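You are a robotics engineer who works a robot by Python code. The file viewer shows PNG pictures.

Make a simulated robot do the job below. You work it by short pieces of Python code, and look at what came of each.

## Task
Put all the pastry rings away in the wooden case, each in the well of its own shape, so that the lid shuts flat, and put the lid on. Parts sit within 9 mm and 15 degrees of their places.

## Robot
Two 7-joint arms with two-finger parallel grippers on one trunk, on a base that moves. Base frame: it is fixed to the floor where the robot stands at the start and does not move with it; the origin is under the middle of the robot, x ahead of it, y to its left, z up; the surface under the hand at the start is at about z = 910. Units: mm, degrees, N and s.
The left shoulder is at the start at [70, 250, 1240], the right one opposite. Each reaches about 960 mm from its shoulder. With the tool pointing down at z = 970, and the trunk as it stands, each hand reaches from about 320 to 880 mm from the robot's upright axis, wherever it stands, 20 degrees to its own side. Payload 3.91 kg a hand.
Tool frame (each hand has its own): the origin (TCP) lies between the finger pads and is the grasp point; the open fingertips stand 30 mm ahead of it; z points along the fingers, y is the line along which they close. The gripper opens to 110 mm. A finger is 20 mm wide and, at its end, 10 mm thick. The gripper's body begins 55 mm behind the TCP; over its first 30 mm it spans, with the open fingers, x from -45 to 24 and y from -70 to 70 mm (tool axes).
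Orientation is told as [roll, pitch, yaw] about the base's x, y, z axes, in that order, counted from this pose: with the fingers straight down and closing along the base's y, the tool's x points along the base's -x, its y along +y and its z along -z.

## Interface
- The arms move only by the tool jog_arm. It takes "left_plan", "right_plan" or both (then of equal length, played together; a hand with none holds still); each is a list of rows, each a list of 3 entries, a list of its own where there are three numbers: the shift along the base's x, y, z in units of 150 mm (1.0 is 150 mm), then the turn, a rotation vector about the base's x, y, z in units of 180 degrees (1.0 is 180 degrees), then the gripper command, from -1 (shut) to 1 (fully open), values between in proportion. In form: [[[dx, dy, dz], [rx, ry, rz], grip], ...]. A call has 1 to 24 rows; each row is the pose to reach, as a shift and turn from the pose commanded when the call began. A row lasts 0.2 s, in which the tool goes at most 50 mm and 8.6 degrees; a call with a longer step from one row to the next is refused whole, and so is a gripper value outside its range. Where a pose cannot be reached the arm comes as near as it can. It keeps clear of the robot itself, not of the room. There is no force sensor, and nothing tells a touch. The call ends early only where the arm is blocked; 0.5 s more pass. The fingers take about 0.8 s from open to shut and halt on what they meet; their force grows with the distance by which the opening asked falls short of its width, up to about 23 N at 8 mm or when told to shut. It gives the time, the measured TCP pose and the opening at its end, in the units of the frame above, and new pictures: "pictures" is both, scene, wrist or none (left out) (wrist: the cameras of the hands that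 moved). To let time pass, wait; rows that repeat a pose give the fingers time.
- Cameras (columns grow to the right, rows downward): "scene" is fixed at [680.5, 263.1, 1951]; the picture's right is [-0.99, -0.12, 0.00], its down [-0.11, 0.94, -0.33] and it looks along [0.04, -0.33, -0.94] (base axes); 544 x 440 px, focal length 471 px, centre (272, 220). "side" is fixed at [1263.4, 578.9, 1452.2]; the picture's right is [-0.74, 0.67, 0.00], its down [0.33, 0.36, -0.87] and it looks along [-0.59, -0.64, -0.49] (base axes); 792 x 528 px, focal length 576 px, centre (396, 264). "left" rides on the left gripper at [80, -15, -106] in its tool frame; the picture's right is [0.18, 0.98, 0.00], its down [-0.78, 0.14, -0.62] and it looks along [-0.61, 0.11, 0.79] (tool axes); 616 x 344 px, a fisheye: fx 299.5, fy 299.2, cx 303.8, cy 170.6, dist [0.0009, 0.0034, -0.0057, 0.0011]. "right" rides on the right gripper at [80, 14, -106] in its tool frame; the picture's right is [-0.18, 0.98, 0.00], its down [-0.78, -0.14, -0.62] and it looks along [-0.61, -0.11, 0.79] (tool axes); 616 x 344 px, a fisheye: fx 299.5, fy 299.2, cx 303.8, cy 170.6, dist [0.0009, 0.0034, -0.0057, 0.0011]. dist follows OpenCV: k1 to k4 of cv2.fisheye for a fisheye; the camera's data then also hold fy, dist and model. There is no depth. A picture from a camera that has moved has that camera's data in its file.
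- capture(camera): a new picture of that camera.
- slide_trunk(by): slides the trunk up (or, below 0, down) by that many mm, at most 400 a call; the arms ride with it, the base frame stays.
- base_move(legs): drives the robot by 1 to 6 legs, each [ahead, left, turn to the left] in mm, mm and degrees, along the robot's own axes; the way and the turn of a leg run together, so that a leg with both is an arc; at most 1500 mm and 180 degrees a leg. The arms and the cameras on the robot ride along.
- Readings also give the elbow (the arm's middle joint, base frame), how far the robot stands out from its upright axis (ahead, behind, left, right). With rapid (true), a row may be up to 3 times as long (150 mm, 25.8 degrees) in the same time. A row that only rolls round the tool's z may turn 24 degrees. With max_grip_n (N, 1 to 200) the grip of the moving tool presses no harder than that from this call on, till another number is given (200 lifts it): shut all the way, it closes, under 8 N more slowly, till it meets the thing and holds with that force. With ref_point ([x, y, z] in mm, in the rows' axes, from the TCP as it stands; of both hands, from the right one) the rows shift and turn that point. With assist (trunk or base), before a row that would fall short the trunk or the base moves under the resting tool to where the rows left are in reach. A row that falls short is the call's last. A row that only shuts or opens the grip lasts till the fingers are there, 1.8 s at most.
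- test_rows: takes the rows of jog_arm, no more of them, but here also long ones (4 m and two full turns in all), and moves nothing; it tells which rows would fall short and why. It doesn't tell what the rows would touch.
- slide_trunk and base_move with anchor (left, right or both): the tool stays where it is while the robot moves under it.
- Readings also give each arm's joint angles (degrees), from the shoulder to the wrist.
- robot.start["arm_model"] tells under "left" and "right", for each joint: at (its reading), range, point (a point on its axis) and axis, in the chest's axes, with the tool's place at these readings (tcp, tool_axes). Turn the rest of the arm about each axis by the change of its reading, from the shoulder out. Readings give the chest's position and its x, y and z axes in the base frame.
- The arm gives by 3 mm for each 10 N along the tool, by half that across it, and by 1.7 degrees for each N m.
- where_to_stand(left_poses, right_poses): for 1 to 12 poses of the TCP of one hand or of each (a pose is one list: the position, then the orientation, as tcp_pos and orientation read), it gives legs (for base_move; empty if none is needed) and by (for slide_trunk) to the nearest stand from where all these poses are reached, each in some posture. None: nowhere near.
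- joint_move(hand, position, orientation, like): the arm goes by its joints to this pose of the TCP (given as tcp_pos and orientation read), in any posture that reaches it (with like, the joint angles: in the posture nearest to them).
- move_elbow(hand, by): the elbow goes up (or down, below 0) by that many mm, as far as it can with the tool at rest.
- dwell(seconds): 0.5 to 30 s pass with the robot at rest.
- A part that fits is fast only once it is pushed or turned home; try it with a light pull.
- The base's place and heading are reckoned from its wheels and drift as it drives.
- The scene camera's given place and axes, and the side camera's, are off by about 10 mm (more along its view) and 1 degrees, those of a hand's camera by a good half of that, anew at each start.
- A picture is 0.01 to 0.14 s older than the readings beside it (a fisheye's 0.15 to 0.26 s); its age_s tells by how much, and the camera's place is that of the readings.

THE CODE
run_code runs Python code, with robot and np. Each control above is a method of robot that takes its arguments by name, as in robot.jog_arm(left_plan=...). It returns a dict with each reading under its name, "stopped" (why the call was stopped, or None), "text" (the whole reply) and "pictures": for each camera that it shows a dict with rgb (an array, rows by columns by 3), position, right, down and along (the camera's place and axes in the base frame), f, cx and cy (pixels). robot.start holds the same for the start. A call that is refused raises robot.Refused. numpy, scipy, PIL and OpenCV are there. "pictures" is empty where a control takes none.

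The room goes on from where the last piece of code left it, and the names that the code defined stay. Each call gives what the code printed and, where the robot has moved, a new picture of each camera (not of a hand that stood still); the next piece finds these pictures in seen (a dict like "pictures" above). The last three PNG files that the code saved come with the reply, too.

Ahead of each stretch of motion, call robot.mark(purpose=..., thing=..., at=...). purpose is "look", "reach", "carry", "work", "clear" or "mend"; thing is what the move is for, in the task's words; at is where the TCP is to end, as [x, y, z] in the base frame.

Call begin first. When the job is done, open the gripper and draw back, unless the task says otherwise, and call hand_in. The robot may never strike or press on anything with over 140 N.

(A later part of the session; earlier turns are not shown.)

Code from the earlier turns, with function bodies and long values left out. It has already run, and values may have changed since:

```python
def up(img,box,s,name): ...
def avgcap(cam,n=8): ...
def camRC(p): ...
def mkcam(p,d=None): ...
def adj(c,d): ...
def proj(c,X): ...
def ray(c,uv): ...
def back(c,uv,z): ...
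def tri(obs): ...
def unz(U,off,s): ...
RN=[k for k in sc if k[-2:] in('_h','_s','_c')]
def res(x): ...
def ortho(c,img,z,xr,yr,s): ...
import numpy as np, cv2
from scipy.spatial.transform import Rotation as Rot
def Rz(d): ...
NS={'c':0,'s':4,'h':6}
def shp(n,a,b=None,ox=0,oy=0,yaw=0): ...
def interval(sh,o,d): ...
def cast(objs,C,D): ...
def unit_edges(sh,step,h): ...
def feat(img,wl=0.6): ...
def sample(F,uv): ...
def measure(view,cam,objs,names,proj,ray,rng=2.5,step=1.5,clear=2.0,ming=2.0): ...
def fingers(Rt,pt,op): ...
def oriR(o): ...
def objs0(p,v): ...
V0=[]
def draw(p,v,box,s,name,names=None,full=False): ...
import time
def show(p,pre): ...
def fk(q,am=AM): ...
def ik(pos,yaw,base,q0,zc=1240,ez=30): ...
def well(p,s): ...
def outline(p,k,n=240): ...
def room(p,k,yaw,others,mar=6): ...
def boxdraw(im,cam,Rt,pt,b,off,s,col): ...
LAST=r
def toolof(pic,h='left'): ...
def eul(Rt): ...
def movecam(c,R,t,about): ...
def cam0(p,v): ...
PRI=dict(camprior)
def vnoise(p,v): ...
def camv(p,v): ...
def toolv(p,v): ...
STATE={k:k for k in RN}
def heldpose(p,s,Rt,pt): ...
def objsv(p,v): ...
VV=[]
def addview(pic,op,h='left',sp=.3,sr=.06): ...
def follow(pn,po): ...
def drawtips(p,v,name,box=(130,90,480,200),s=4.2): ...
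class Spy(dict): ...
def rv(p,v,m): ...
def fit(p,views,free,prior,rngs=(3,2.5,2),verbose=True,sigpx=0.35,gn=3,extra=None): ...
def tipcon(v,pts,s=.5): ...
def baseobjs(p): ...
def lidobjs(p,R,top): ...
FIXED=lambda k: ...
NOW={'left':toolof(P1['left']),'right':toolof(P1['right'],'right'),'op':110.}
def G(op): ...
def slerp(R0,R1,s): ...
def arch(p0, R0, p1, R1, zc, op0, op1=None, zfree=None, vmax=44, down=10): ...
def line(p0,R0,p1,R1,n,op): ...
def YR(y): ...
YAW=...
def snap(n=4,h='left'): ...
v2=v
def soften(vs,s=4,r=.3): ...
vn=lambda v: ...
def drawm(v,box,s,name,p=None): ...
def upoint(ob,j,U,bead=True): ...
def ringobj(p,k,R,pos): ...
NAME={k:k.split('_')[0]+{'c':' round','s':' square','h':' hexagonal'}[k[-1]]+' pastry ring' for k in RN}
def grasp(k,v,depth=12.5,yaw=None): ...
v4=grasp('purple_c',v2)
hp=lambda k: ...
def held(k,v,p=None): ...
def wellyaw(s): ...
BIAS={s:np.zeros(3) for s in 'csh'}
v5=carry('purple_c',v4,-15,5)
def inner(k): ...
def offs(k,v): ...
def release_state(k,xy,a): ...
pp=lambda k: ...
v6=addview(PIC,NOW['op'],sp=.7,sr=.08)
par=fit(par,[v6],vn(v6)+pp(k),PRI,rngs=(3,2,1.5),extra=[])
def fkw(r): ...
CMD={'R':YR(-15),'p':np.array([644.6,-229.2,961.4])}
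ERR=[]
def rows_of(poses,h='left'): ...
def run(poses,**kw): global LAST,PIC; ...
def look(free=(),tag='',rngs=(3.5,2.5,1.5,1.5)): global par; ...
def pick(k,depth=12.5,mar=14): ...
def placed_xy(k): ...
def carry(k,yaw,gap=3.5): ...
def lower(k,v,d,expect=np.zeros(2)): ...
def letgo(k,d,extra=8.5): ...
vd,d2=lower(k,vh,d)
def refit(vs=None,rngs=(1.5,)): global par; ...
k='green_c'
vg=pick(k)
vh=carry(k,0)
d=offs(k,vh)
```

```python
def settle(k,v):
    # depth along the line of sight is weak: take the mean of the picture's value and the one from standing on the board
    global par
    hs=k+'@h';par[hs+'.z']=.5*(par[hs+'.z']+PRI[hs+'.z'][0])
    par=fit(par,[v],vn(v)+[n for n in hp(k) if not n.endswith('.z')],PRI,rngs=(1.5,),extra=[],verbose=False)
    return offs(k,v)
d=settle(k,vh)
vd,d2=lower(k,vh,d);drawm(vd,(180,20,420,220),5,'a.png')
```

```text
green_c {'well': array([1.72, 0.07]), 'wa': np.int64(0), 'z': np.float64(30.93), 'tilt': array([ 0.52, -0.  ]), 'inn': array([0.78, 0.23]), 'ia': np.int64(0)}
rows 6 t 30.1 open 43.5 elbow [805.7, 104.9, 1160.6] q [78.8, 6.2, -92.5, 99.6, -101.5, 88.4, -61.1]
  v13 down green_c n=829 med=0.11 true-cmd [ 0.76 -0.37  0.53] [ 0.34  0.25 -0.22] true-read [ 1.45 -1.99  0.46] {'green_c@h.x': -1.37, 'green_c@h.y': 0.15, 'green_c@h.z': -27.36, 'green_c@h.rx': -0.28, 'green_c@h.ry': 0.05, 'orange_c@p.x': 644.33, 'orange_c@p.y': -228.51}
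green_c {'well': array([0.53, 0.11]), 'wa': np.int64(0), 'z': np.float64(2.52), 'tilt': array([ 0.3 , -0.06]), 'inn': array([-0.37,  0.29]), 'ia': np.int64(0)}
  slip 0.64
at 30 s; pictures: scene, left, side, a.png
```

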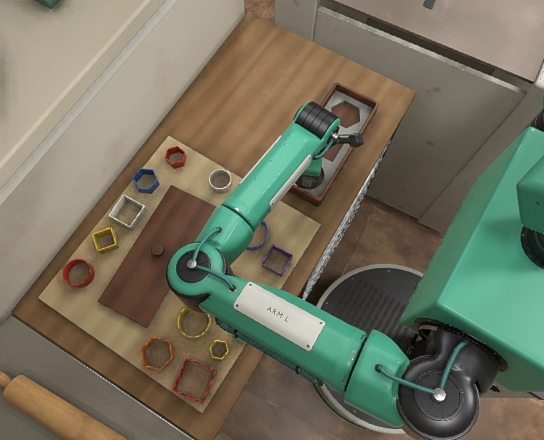

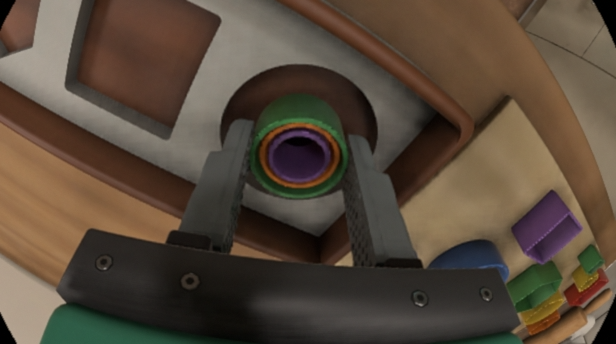

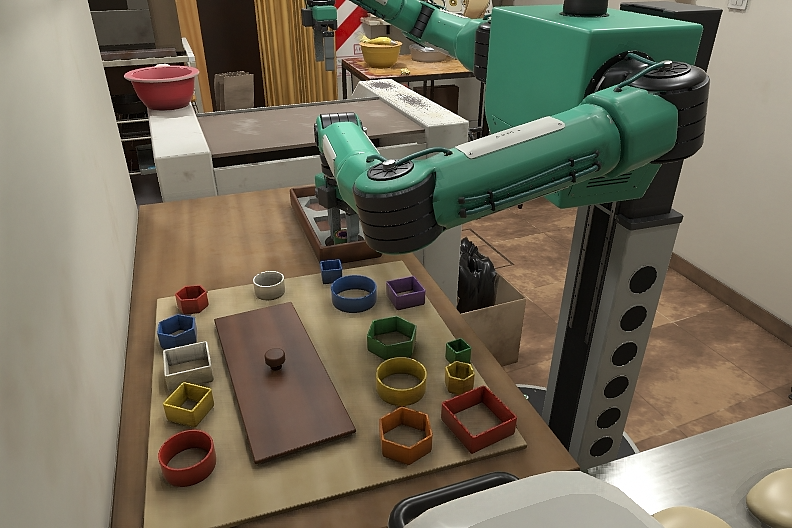

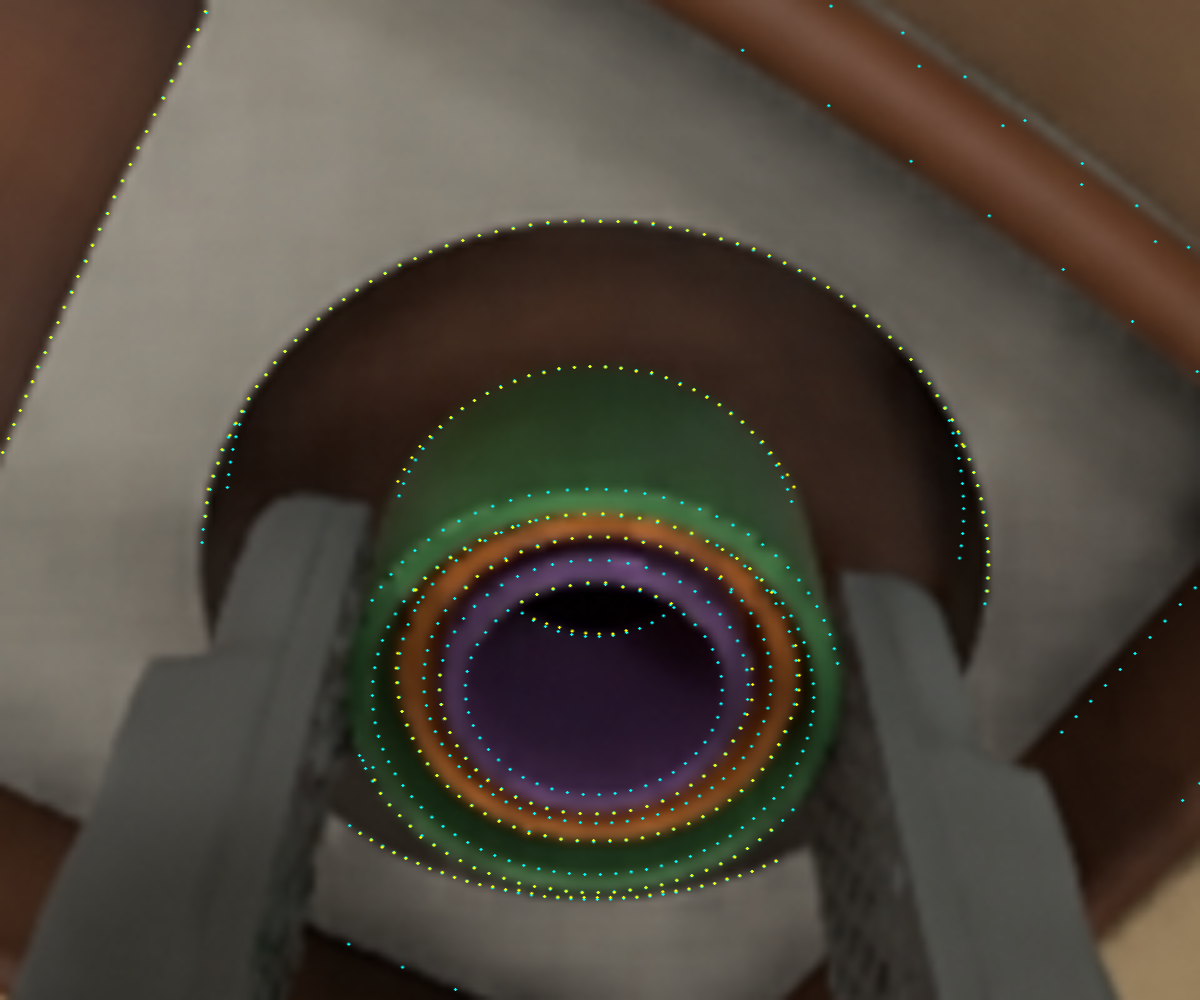

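```python
d2['z']-=.5
vf=letgo('green_c',d2)
k='white_c';YAW[k]=-5;vg=pick(k);vh=carry(k,-5);d=settle(k,vh)
drawm(vg,(180,20,420,220),5,'a.png');drawm(vh,(180,20,420,220),5,'b.png')
```

```text
rows 2 t 30.7 open 50.6 elbow [802.4, 107.2, 1160.7] q [78.6, 6.3, -92.6, 99.7, -101.6, 88.3, -61.2]
  v14 free green_c n=820 med=0.11 true-cmd [-0.05 -0.21 -1.53] [ 0.29  0.23 -0.26] true-read [ 0.52 -1.63 -0.23] {'green_c@p.x': 644.05, 'green_c@p.y': -229.06, 'orange_c@p.x': 644.34, 'orange_c@p.y': -228.51}
  off centre [-1.18 -0.37] 
rows 12 t 33.7 open 51.3 elbow [830.0, 194.4, 1180.2] q [80.6, 19.1, -89.8, 84.5, -98.4, 86.4, -94.4]
  v15 grasp white_c n=386 med=0.15 true-cmd [-0.01  0.35 -1.57] [ 0.21  0.1  -0.38] true-read [-0.43 -1.37 -0.48] {'white_c@h.x': -1.3, 'white_c@h.y': 0.07, 'white_c@h.z': -29.68, 'white_c@h.rx': -0.28, 'white_c@h.ry': -0.0}
  bottom over board 0.09
rows 10 t 36.0 open 51.3 elbow [809.8, 103.8, 1181.1] q [81.5, 6.2, -90.7, 100.8, -98.6, 90.2, -65.5]
  v16 hover white_c n=1240 med=0.12 true-cmd [0.44 0.73 0.68] [ 0.36  0.1  -0.26] true-read [ 0.89 -0.33  0.41] {'white_c@h.x': -1.49, 'white_c@h.y': 0.12, 'white_c@h.z': -29.28, 'white_c@h.rx': -0.23, 'white_c@h.ry': 0.3}
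white_c {'well': array([ 1.22, -0.72]), 'wa': np.int64(0), 'z': np.float64(31.69), 'tilt': array([ 0.36, -0.14]), 'inn': array([ 0.04, -1.09]), 'ia': np.int64(0)}
at 36 s; pictures: scene, left, side, a.png, b.png
```

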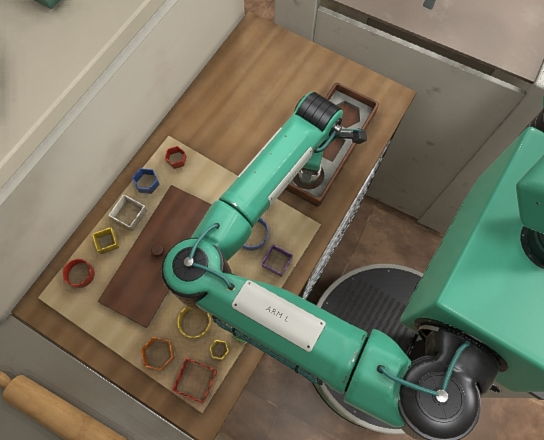

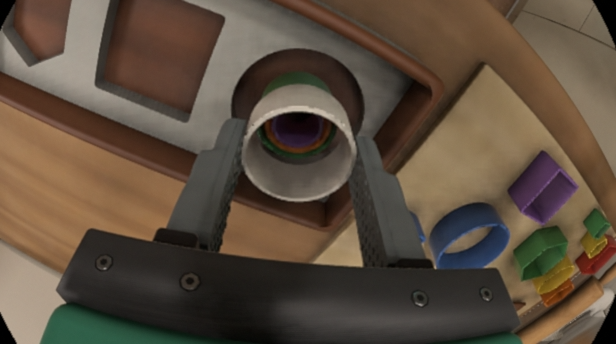

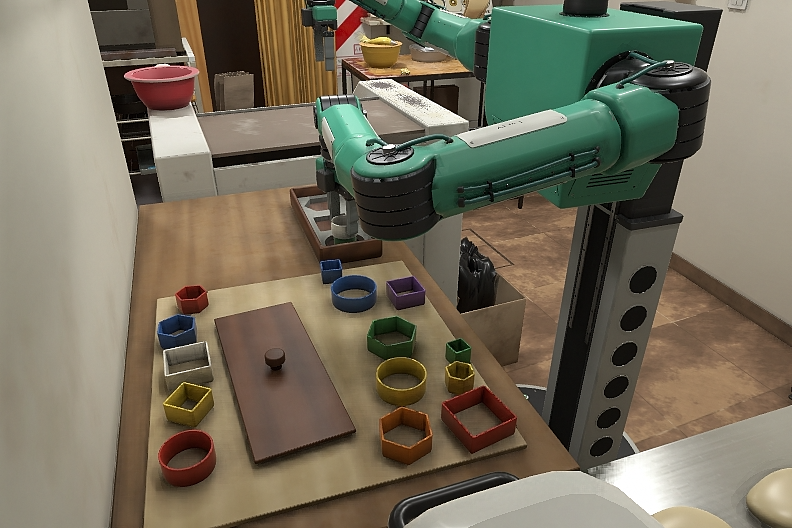

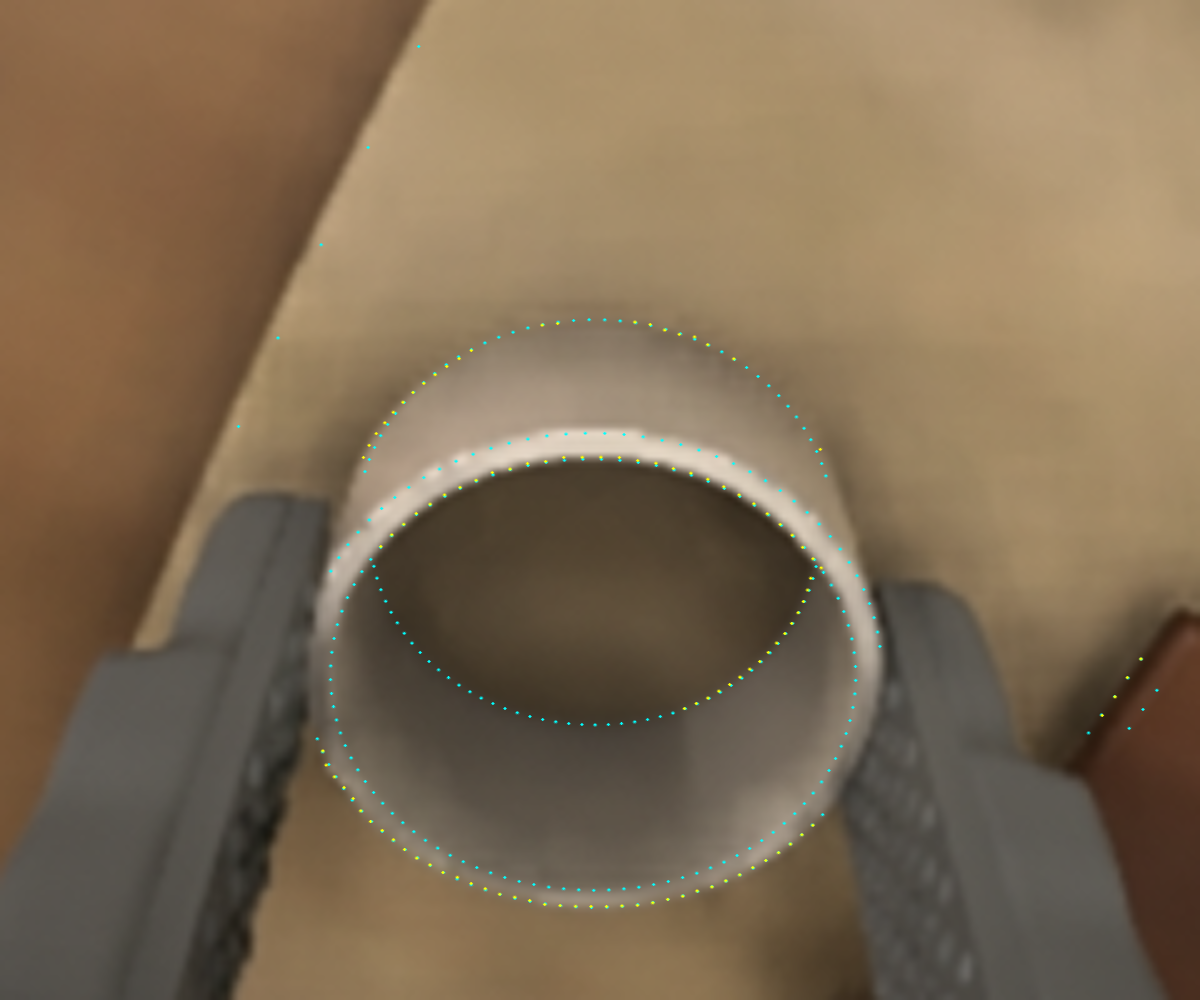

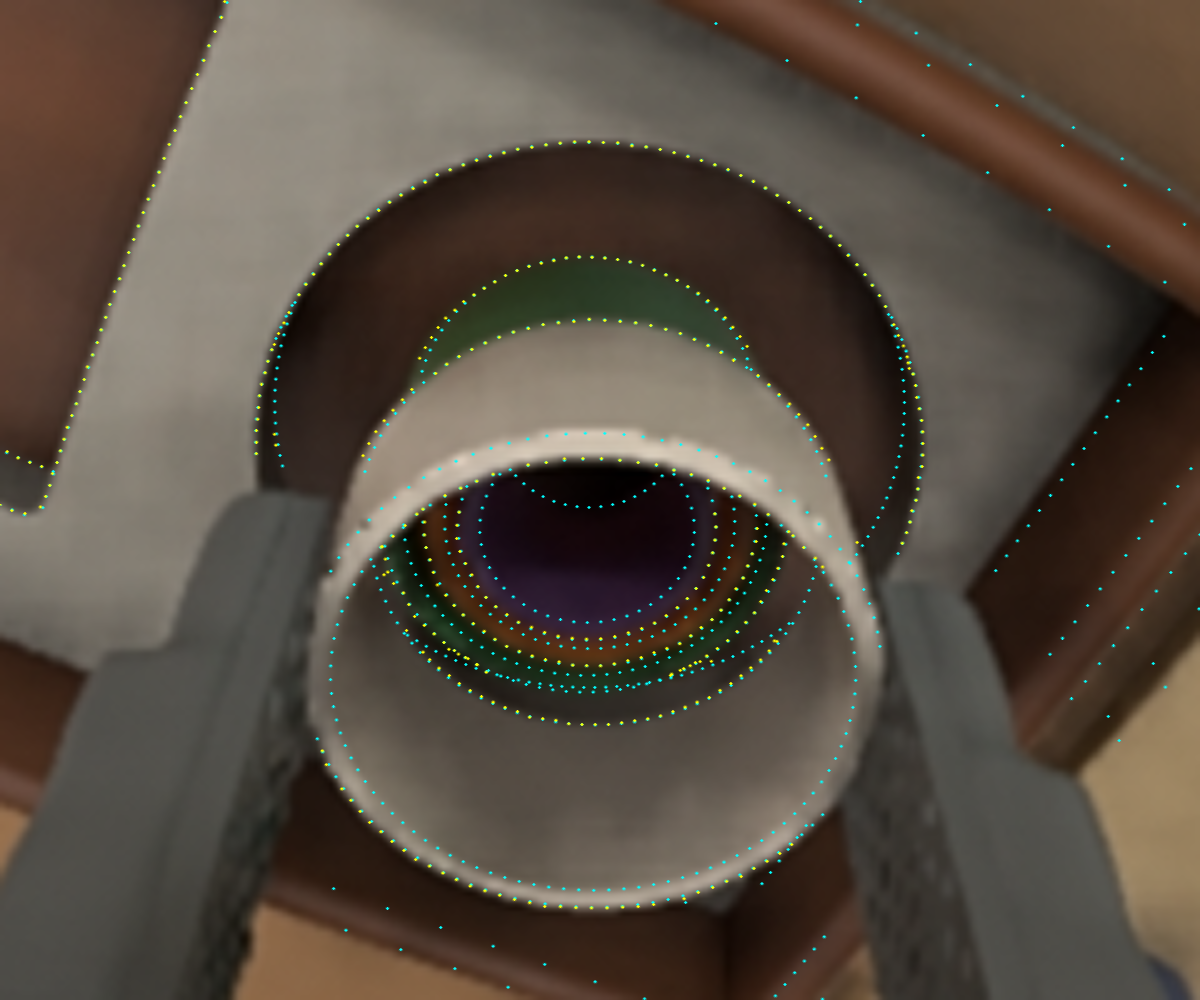

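```python
MEAN={s:np.array([.5,.15,-.2]) for s in 'csh'}
def lower(k,v,d):
    R0,p0=CMD['R'],CMD['p'].copy();op=NOW['cmd'];h=par['h'];inn=inner(k)
    dev=(toolv(par,v)[1]-p0)-MEAN[k[-1]]     # part of the arm's present error that will fade
    e1,a1=(d['inn'],d['ia']) if inn else (d['well'],d['wa']);e2,a2=d['well'],d['wa'];gap=d['z']-h
    e1=e1+.3*dev[:2];e2=e2+.6*dev[:2];Z=d['z']-.7*dev[2]+.1
    steps=[(min(gap*.25,1.5),0),(gap+2.5,0),(gap+9,.8),(gap+(Z-gap)*.68,1),(Z-2.5,1),(Z,1)]
    pl=[(p0+np.r_[e1+(e2-e1)*f,-z],Rz(a1+(a2-a1)*f)@R0,op) for z,f in steps]
    robot.mark(purpose='carry',thing=NAME[k],at=pl[-1][0].round().tolist())
    run(pl);hs=k+'@h';before={n:par[n] for n in hp(k)}
    PRI[hs+'.z']=(par[hs+'.z'],1.0);PRI[hs+'.ry']=(par[hs+'.ry'],1.5)
    v=look(hp(k)+(pp(inn) if inn else []),'down '+k)
    slip=max(abs(par[n]-before[n]) for n in before);d2=settle(k,v)
    d2['slip']=slip;d2['med']=np.median(abs(v['_r']));print('  slip',round(slip,2));return v,d2
def letgo(k,d,extra=8.5):
    R0,p0=CMD['R'],CMD['p'].copy();pl=[]
    if d['z']>1.8: p0[2]-=d['z']-1;pl=[(p0,R0,NOW['cmd'])]
    NOW['cmd']=PRI[k+'.d'][0]+extra
    robot.mark(purpose='clear',thing=NAME[k],at=p0.round().tolist())
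    run(pl+[(p0,R0,NOW['cmd'])])
    release_state(k,d['bot'][:2],np.degrees(np.arctan2(d['R'][1,0],d['R'][0,0])) if k[-1]!='c' else 0)
    inn=inner(k);v=look(pp(k)+(pp(inn) if inn else []),'free '+k);n=NS[k[-1]]
    print('  off centre',np.round(placed_xy(k)-well(par,k[-1]),2),round((par[STATE[k]+'.a']-wellyaw(k[-1])+180/n)%(360/n)-180/n,2) if n else '')
    for nm in pp(k): PRI[nm]=(par[nm],1.)
    return v
vd,d2=lower(k,vh,d);drawm(vd,(180,20,420,220),5,'a.png')
```

```text
rows 6 t 37.5 open 51.3 elbow [805.1, 112.6, 1164.8] q [79.3, 6.2, -92.8, 99.7, -101.1, 88.0, -66.1]
  v17 down white_c n=964 med=0.11 true-cmd [-0.19  0.08  0.02] [ 0.33  0.11 -0.23] true-read [ 0.71 -1.3  -1.08] {'white_c@h.x': -1.38, 'white_c@h.y': 0.12, 'white_c@h.z': -29.51, 'white_c@h.rx': -0.28, 'white_c@h.ry': 0.06, 'green_c@p.x': 644.06, 'green_c@p.y': -229.03}
white_c {'well': array([0.65, 0.34]), 'wa': np.int64(0), 'z': np.float64(-0.13), 'tilt': array([ 0.19, -0.06]), 'inn': array([-0.52,  0.  ]), 'ia': np.int64(0)}
  slip 0.18
at 38 s; pictures: scene, left, side, a.png
```

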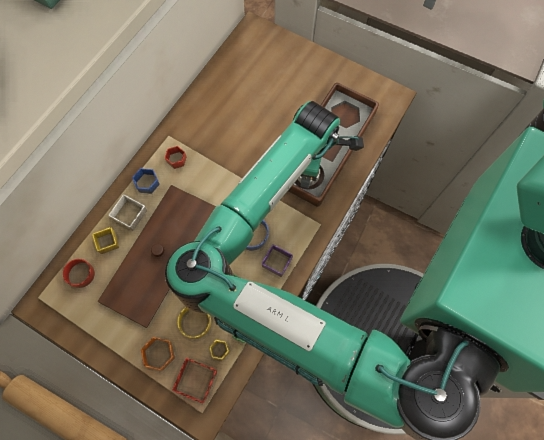

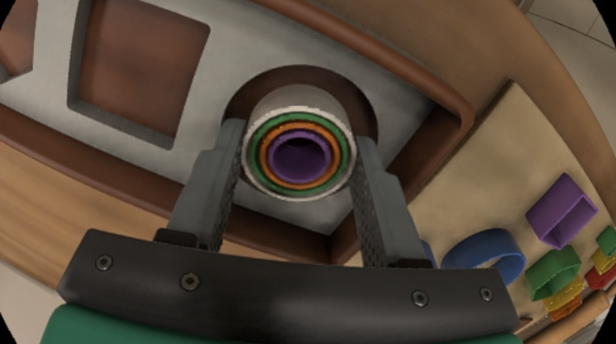

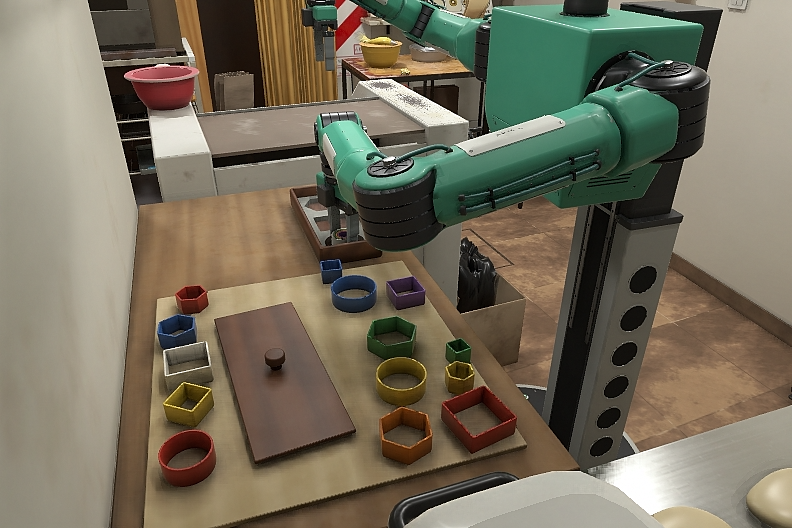

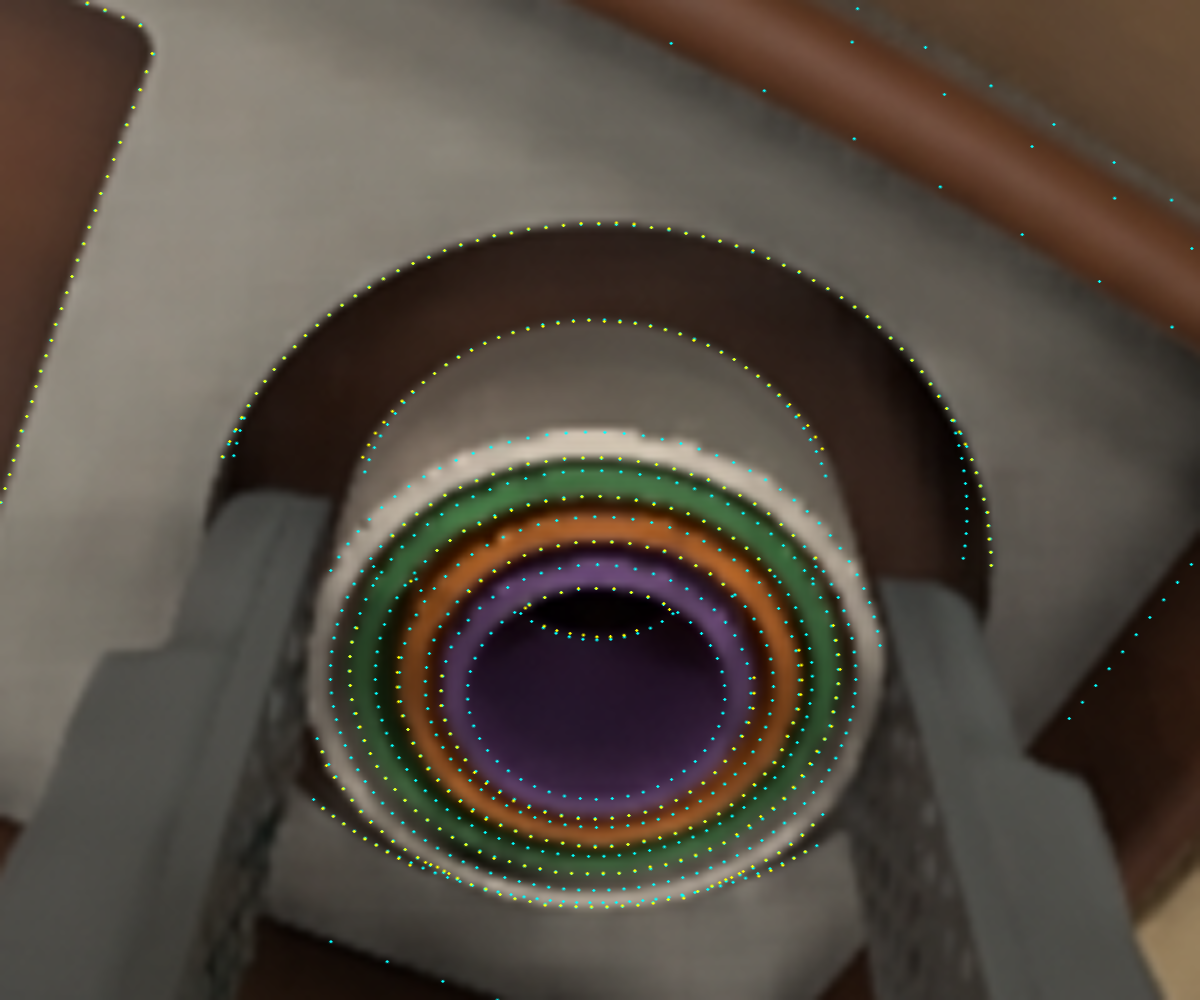

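```python
vf=letgo('white_c',d2);BIAS['c']=np.array([.4,.15,0])
k='red_c';YAW[k]=5;vg=pick(k,depth=10.5);vh=carry(k,0);d=settle(k,vh)
drawm(vg,(180,20,420,220),5,'a.png');drawm(vh,(180,20,420,220),5,'b.png')
```

```text
rows 1 t 38.2 open 58.2 elbow [805.1, 112.6, 1164.8] q [79.3, 6.2, -92.8, 99.7, -101.0, 88.1, -66.1]
  v18 free white_c n=948 med=0.12 true-cmd [ 0.02  1.5  -0.49] [ 0.13  0.16 -0.25] true-read [ 0.69 -1.11 -0.73] {'white_c@p.x': 644.59, 'white_c@p.y': -228.97, 'green_c@p.x': 644.08, 'green_c@p.y': -229.05}
  off centre [-0.64 -0.28] 
rows 20 t 42.8 open 59.3 elbow [831.4, 322.8, 1192.9] q [81.1, 37.9, -86.2, 56.1, -95.2, 84.7, -131.8]
  v19 grasp red_c n=379 med=0.13 true-cmd [-0.54  1.84 -0.11] [ 0.47 -0.05 -0.1 ] true-read [ 0.31 -2.32 -0.37] {'red_c@h.x': -0.01, 'red_c@h.y': 0.09, 'red_c@h.z': -32.66, 'red_c@h.rx': -0.52, 'red_c@h.ry': -0.17}
  bottom over board 0.56
rows 18 t 46.8 open 58.8 elbow [807.6, 107.9, 1182.1] q [81.5, 6.3, -89.9, 101.0, -98.4, 90.6, -60.1]
  v20 hover red_c n=1204 med=0.13 true-cmd [ 0.35 -0.69  0.33] [0.1  0.31 0.1 ] true-read [ 0.21 -2.3   1.82] {'red_c@h.x': 0.05, 'red_c@h.y': 0.04, 'red_c@h.z': -32.42, 'red_c@h.rx': -0.43, 'red_c@h.ry': -0.1}
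red_c {'well': array([0.67, 1.04]), 'wa': np.int64(0), 'z': np.float64(31.33), 'tilt': array([0.08, 0.3 ]), 'inn': array([0.03, 0.75]), 'ia': np.int64(0)}
at 47 s; pictures: scene, left, side, a.png, b.png
```

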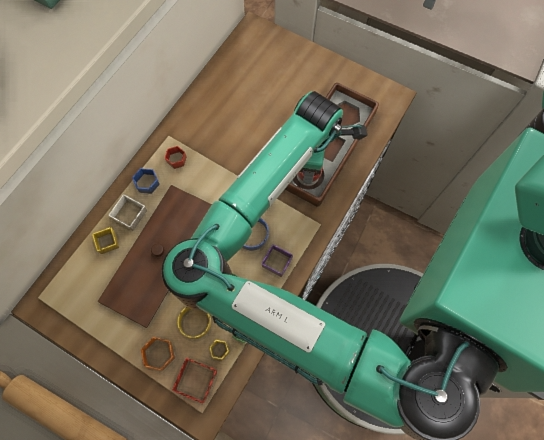

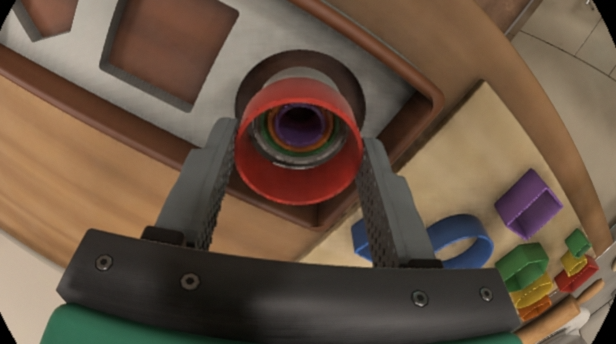

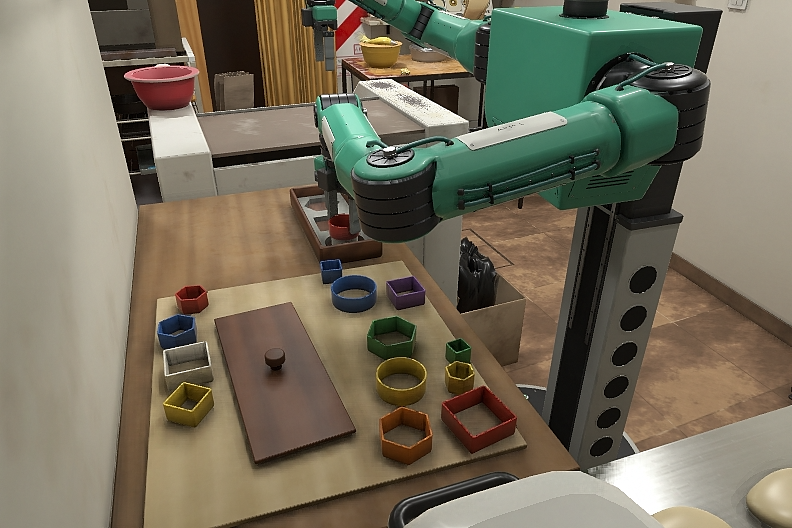

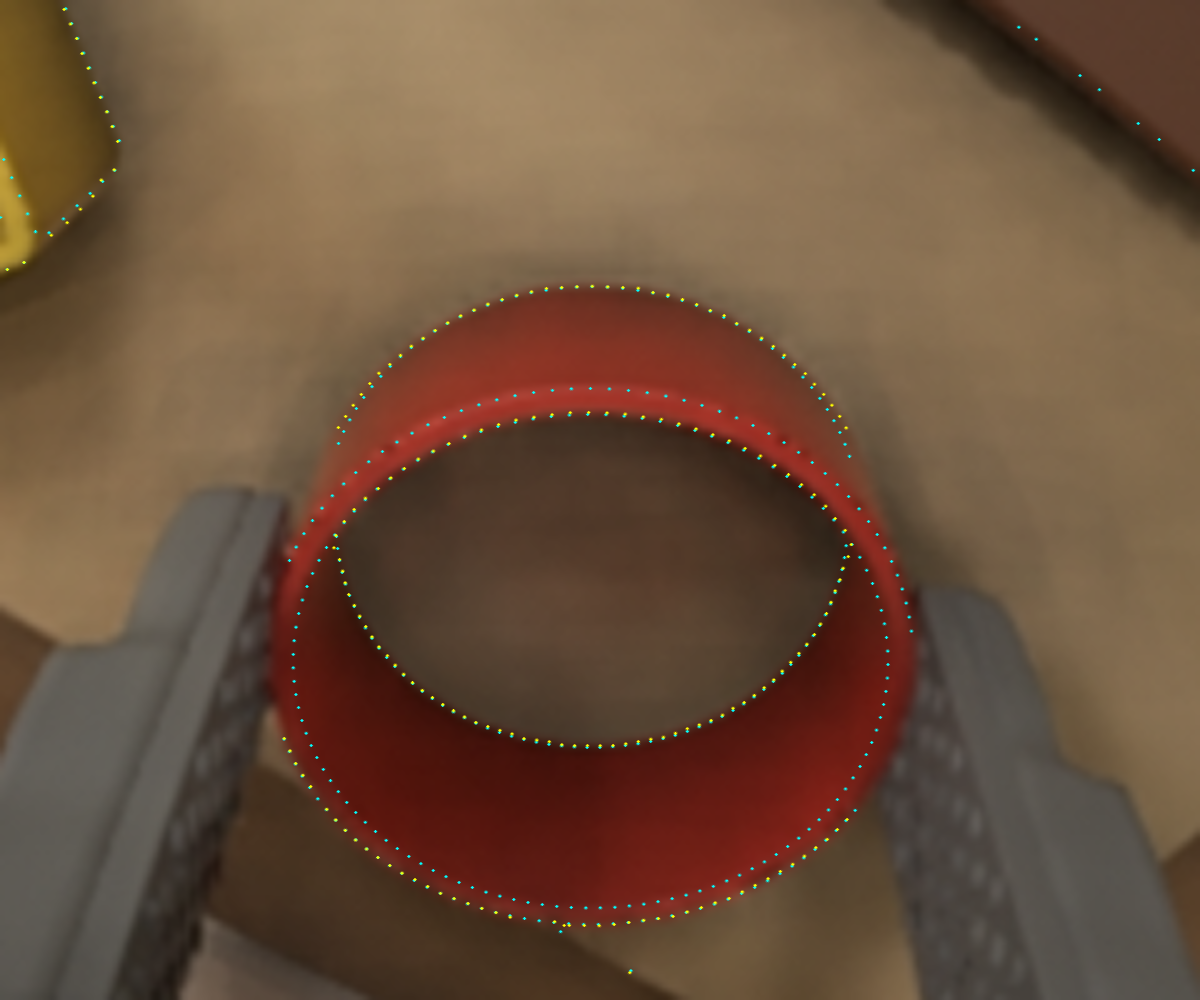

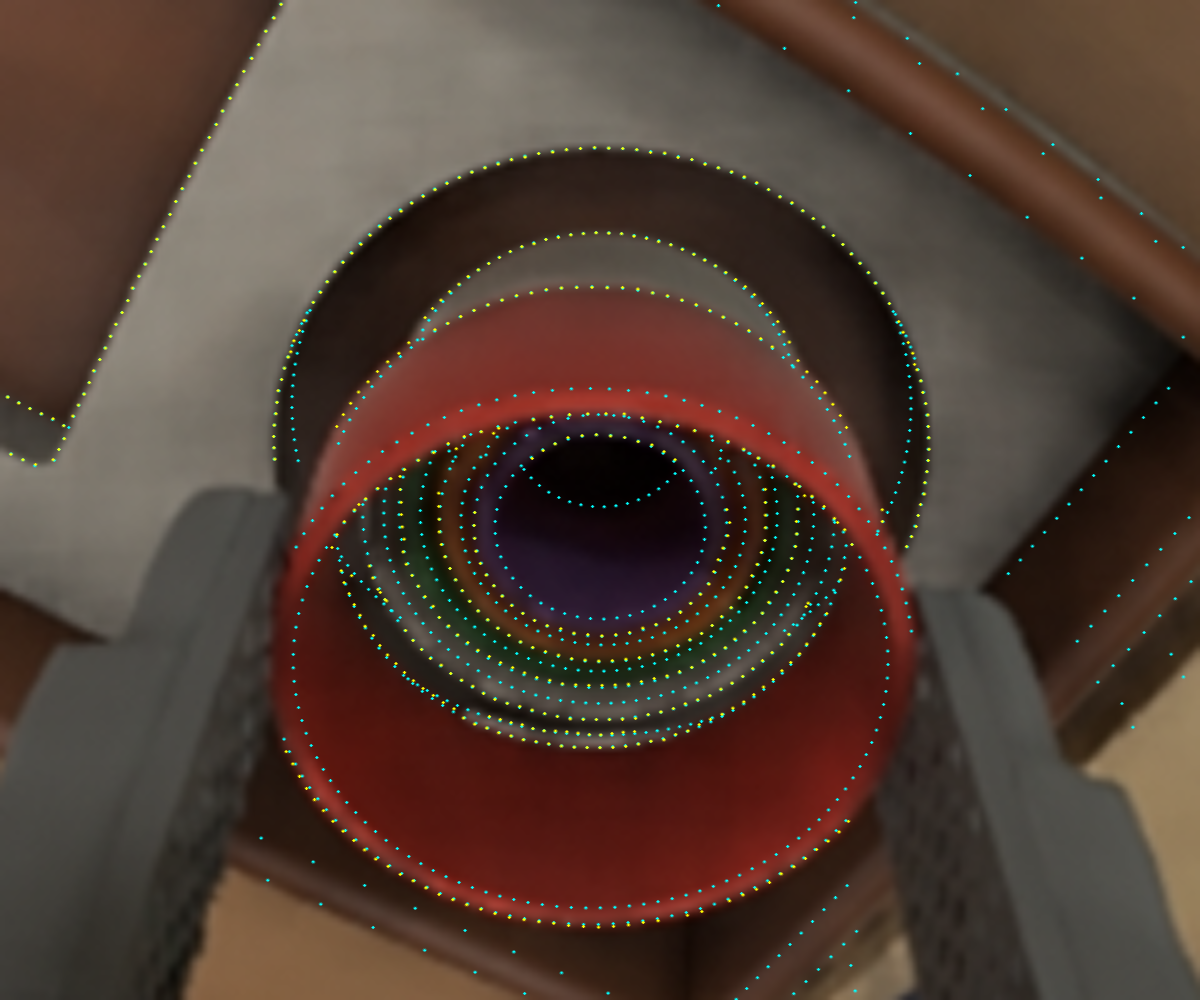

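```python
a,b=VV[17]['img'],VV[18]['img']
im=np.stack([a.mean(2),b.mean(2),b.mean(2)],-1).astype(np.uint8)
up((255*(im/255.)**.7).astype(np.uint8),(0,0,616,260),2.4,'a.png')
for t_,p_,e,er in ERR: print(t_,np.round(e,2),np.round(er,2))
print(LAST['chest position'],LAST['chest axes'])
```

```text
grasp orange_c [0.25 1.46 0.1 ] [-0.33  0.   -0.3 ]
hover orange_c [1.28 0.68 2.54] [-0.46  0.08 -0.11]
down orange_c [0.41 0.64 1.99] [-0.48  0.1  -0.15]
free orange_c [0.72 1.41 0.88] [-0.48  0.11 -0.12]
grasp green_c [ 1.04  0.08 -2.97] [ 0.52 -0.07  0.08]
hover green_c [ 0.95 -0.25 -1.15] [ 0.28  0.22 -0.18]
down green_c [ 0.76 -0.37  0.53] [ 0.34  0.25 -0.22]
free green_c [-0.05 -0.21 -1.53] [ 0.29  0.23 -0.26]
grasp white_c [-0.01  0.35 -1.57] [ 0.21  0.1  -0.38]
hover white_c [0.44 0.73 0.68] [ 0.36  0.1  -0.26]
down white_c [-0.19  0.08  0.02] [ 0.33  0.11 -0.23]
free white_c [ 0.02  1.5  -0.49] [ 0.13  0.16 -0.25]
grasp red_c [-0.54  1.84 -0.11] [ 0.47 -0.05 -0.1 ]
hover red_c [ 0.35 -0.69  0.33] [0.1  0.31 0.1 ]
[273.2, 54.0, 1239.2] [[0.905, -0.4254, -0.0032], [0.4254, 0.905, 0.0019], [0.0021, -0.0031, 1.0]]
at 47 s; pictures: a.png
```

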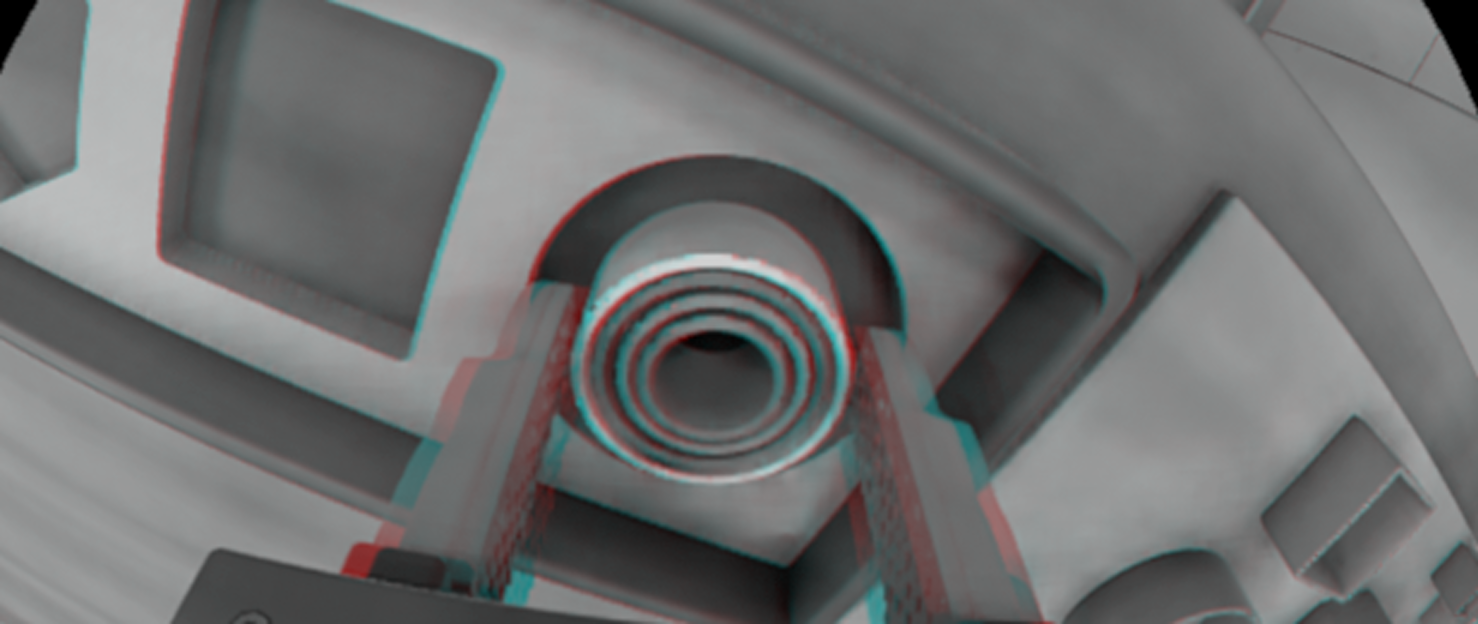

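```python
PIC=snap();vh2=look((),'hover again');d=settle(k,vh2)
vd,d2=lower(k,vh2,d);drawm(vd,(180,20,420,220),5,'a.png')
```

```text
v21 hover again n=1206 med=0.14 true-cmd [ 0.35 -0.69  0.33] [0.1  0.31 0.1 ] true-read [ 0.21 -2.3   1.81] {}
red_c {'well': array([0.55, 1.03]), 'wa': np.int64(0), 'z': np.float64(31.13), 'tilt': array([-0.01,  0.32]), 'inn': array([-0.09,  0.75]), 'ia': np.int64(0)}
rows 6 t 48.2 open 58.8 elbow [804.9, 108.4, 1164.3] q [79.4, 6.5, -92.0, 100.5, -100.9, 88.6, -60.4]
  v22 down red_c n=788 med=0.21 true-cmd [0.04 0.71 2.84] [ 0.02  0.12 -0.07] true-read [ 0.58 -1.9   2.9 ] {'red_c@h.x': -0.25, 'red_c@h.y': 0.01, 'red_c@h.z': -32.35, 'red_c@h.rx': -0.37, 'red_c@h.ry': -0.07, 'white_c@p.x': 647.38, 'white_c@p.y': -229.6}
red_c {'well': array([ 0.16, -0.69]), 'wa': np.int64(0), 'z': np.float64(3.26), 'tilt': array([-0.13,  0.38]), 'inn': array([ 2.31, -1.6 ]), 'ia': np.int64(0)}
  slip 0.66
at 48 s; pictures: scene, left, side, a.png
```

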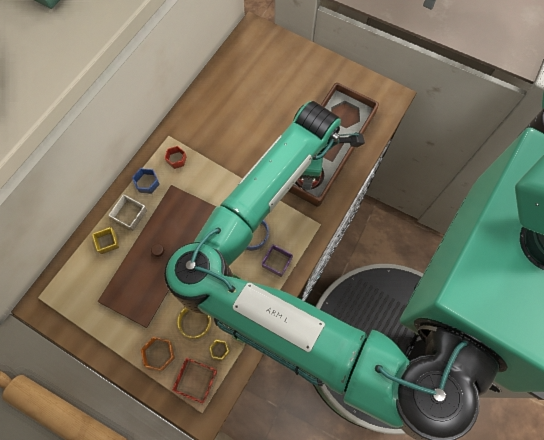

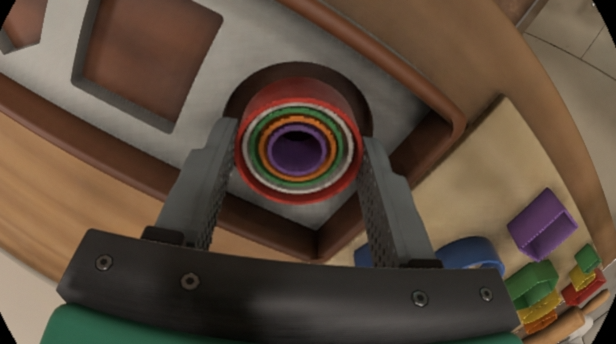

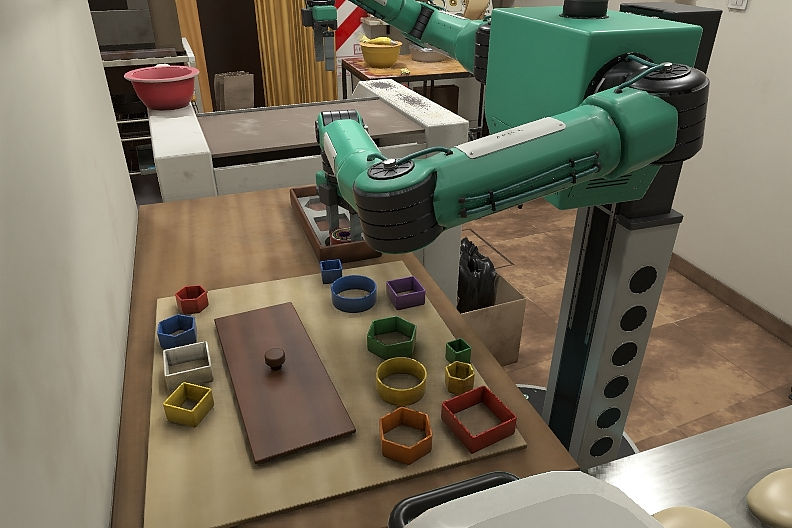

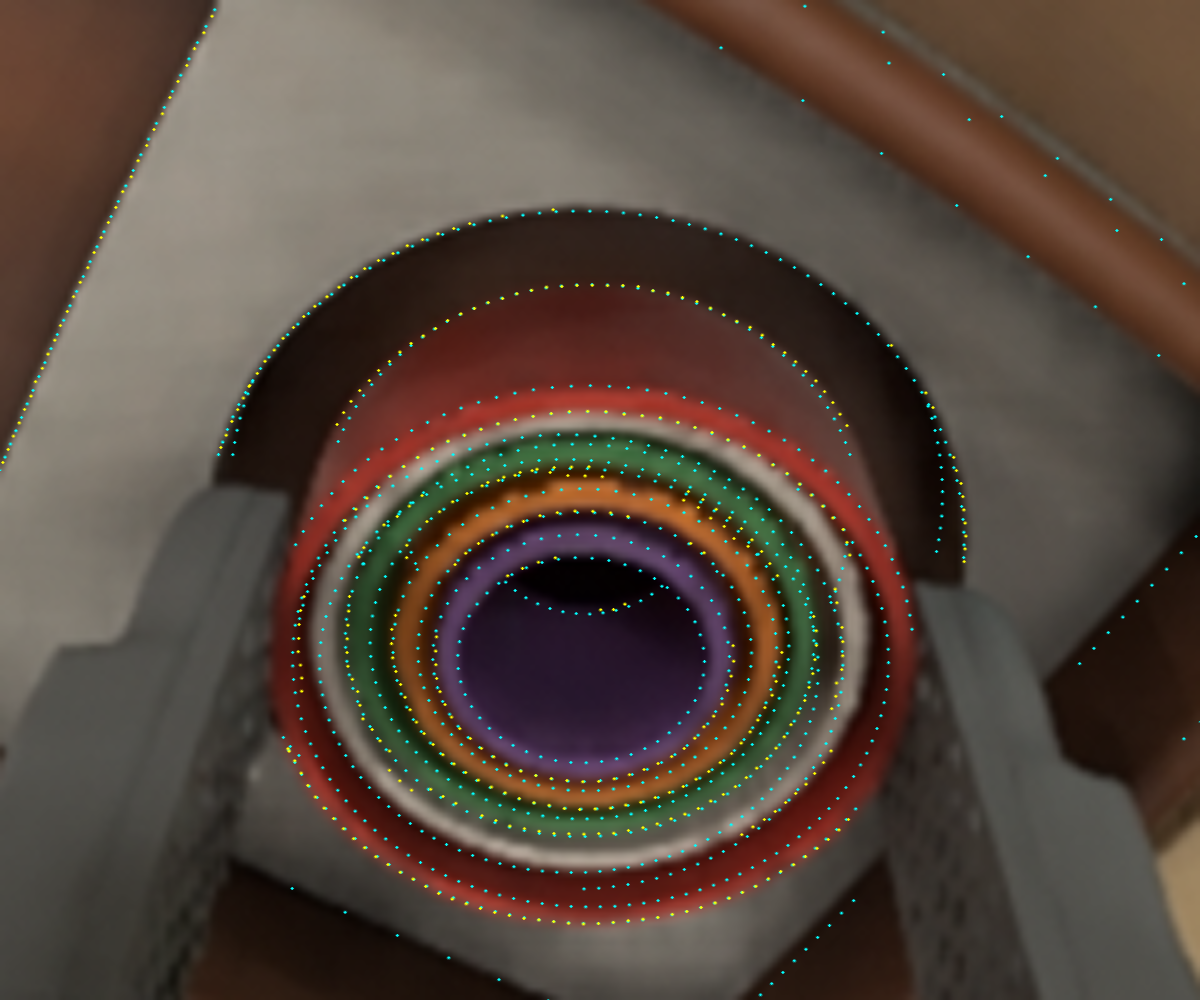

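```python
def refine(v,free):
    global par
    allnames=list(v['names']);v['names']=['plate','brd','lid']+[k for k in RN if '@' not in v['state'][k]]
    if v['tag'].startswith('grasp'): v['names']=allnames
    else: par=fit(par,[v],vn(v),PRI,rngs=(6,4,3,2),extra=[],verbose=False)
    v['names']=allnames
    par=fit(par,[v],vn(v)+list(free),PRI,rngs=(4,3,2,1.5) if v['tag'].startswith('grasp') else (2.5,2,1.5,1.5),extra=[],verbose=False)
def look(free=(),tag=''):
    v=addview(PIC,NOW['op'],sp=1.3,sr=.2);v['w']=2;i=v['id'];v['tag']=tag
    for j in range(3): m=.6*(CMD['p'][j]-v['tool'][1][j]);par[f'{i}.n{j}']=m;PRI[f'{i}.n{j}']=(m,1.)
    refine(v,free)
    Rt,pt=toolv(par,v);e=pt-CMD['p'];er=Rot.from_matrix(Rt@CMD['R'].T).as_rotvec(degrees=True);ERR.append((tag,CMD['p'].copy(),e,er));v['cmd']=(CMD['R'],CMD['p'].copy())
    print(f"  {i} {tag} n={len(v['_r'])} med={np.median(abs(v['_r'])):.2f} true-cmd {np.round(e,2)} {np.round(er,2)}",{k:round(float(par[k]),2) for k in free})
    return v
par['white_c@p.x'],par['white_c@p.y']=644.59,-228.97
VV[-1]['w']=0.01;ERR.pop()
vd=look(hp(k)+pp('white_c'),'down '+k);d2=settle(k,vd);drawm(vd,(0,0,616,260),2.4,'a.png');drawm(vd,(180,20,420,220),5,'b.png')
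```

```text
v23 down red_c n=1006 med=0.11 true-cmd [0.94 0.47 2.94] [0.03 0.24 0.09] {'red_c@h.x': -0.25, 'red_c@h.y': 0.02, 'red_c@h.z': -32.35, 'red_c@h.rx': -0.36, 'red_c@h.ry': -0.08, 'white_c@p.x': 644.66, 'white_c@p.y': -228.24}
red_c {'well': array([-0.16, -0.57]), 'wa': np.int64(0), 'z': np.float64(3.22), 'tilt': array([-0.03,  0.32]), 'inn': array([-0.73, -0.12]), 'ia': np.int64(0)}
at 48 s; pictures: a.png, b.png
```

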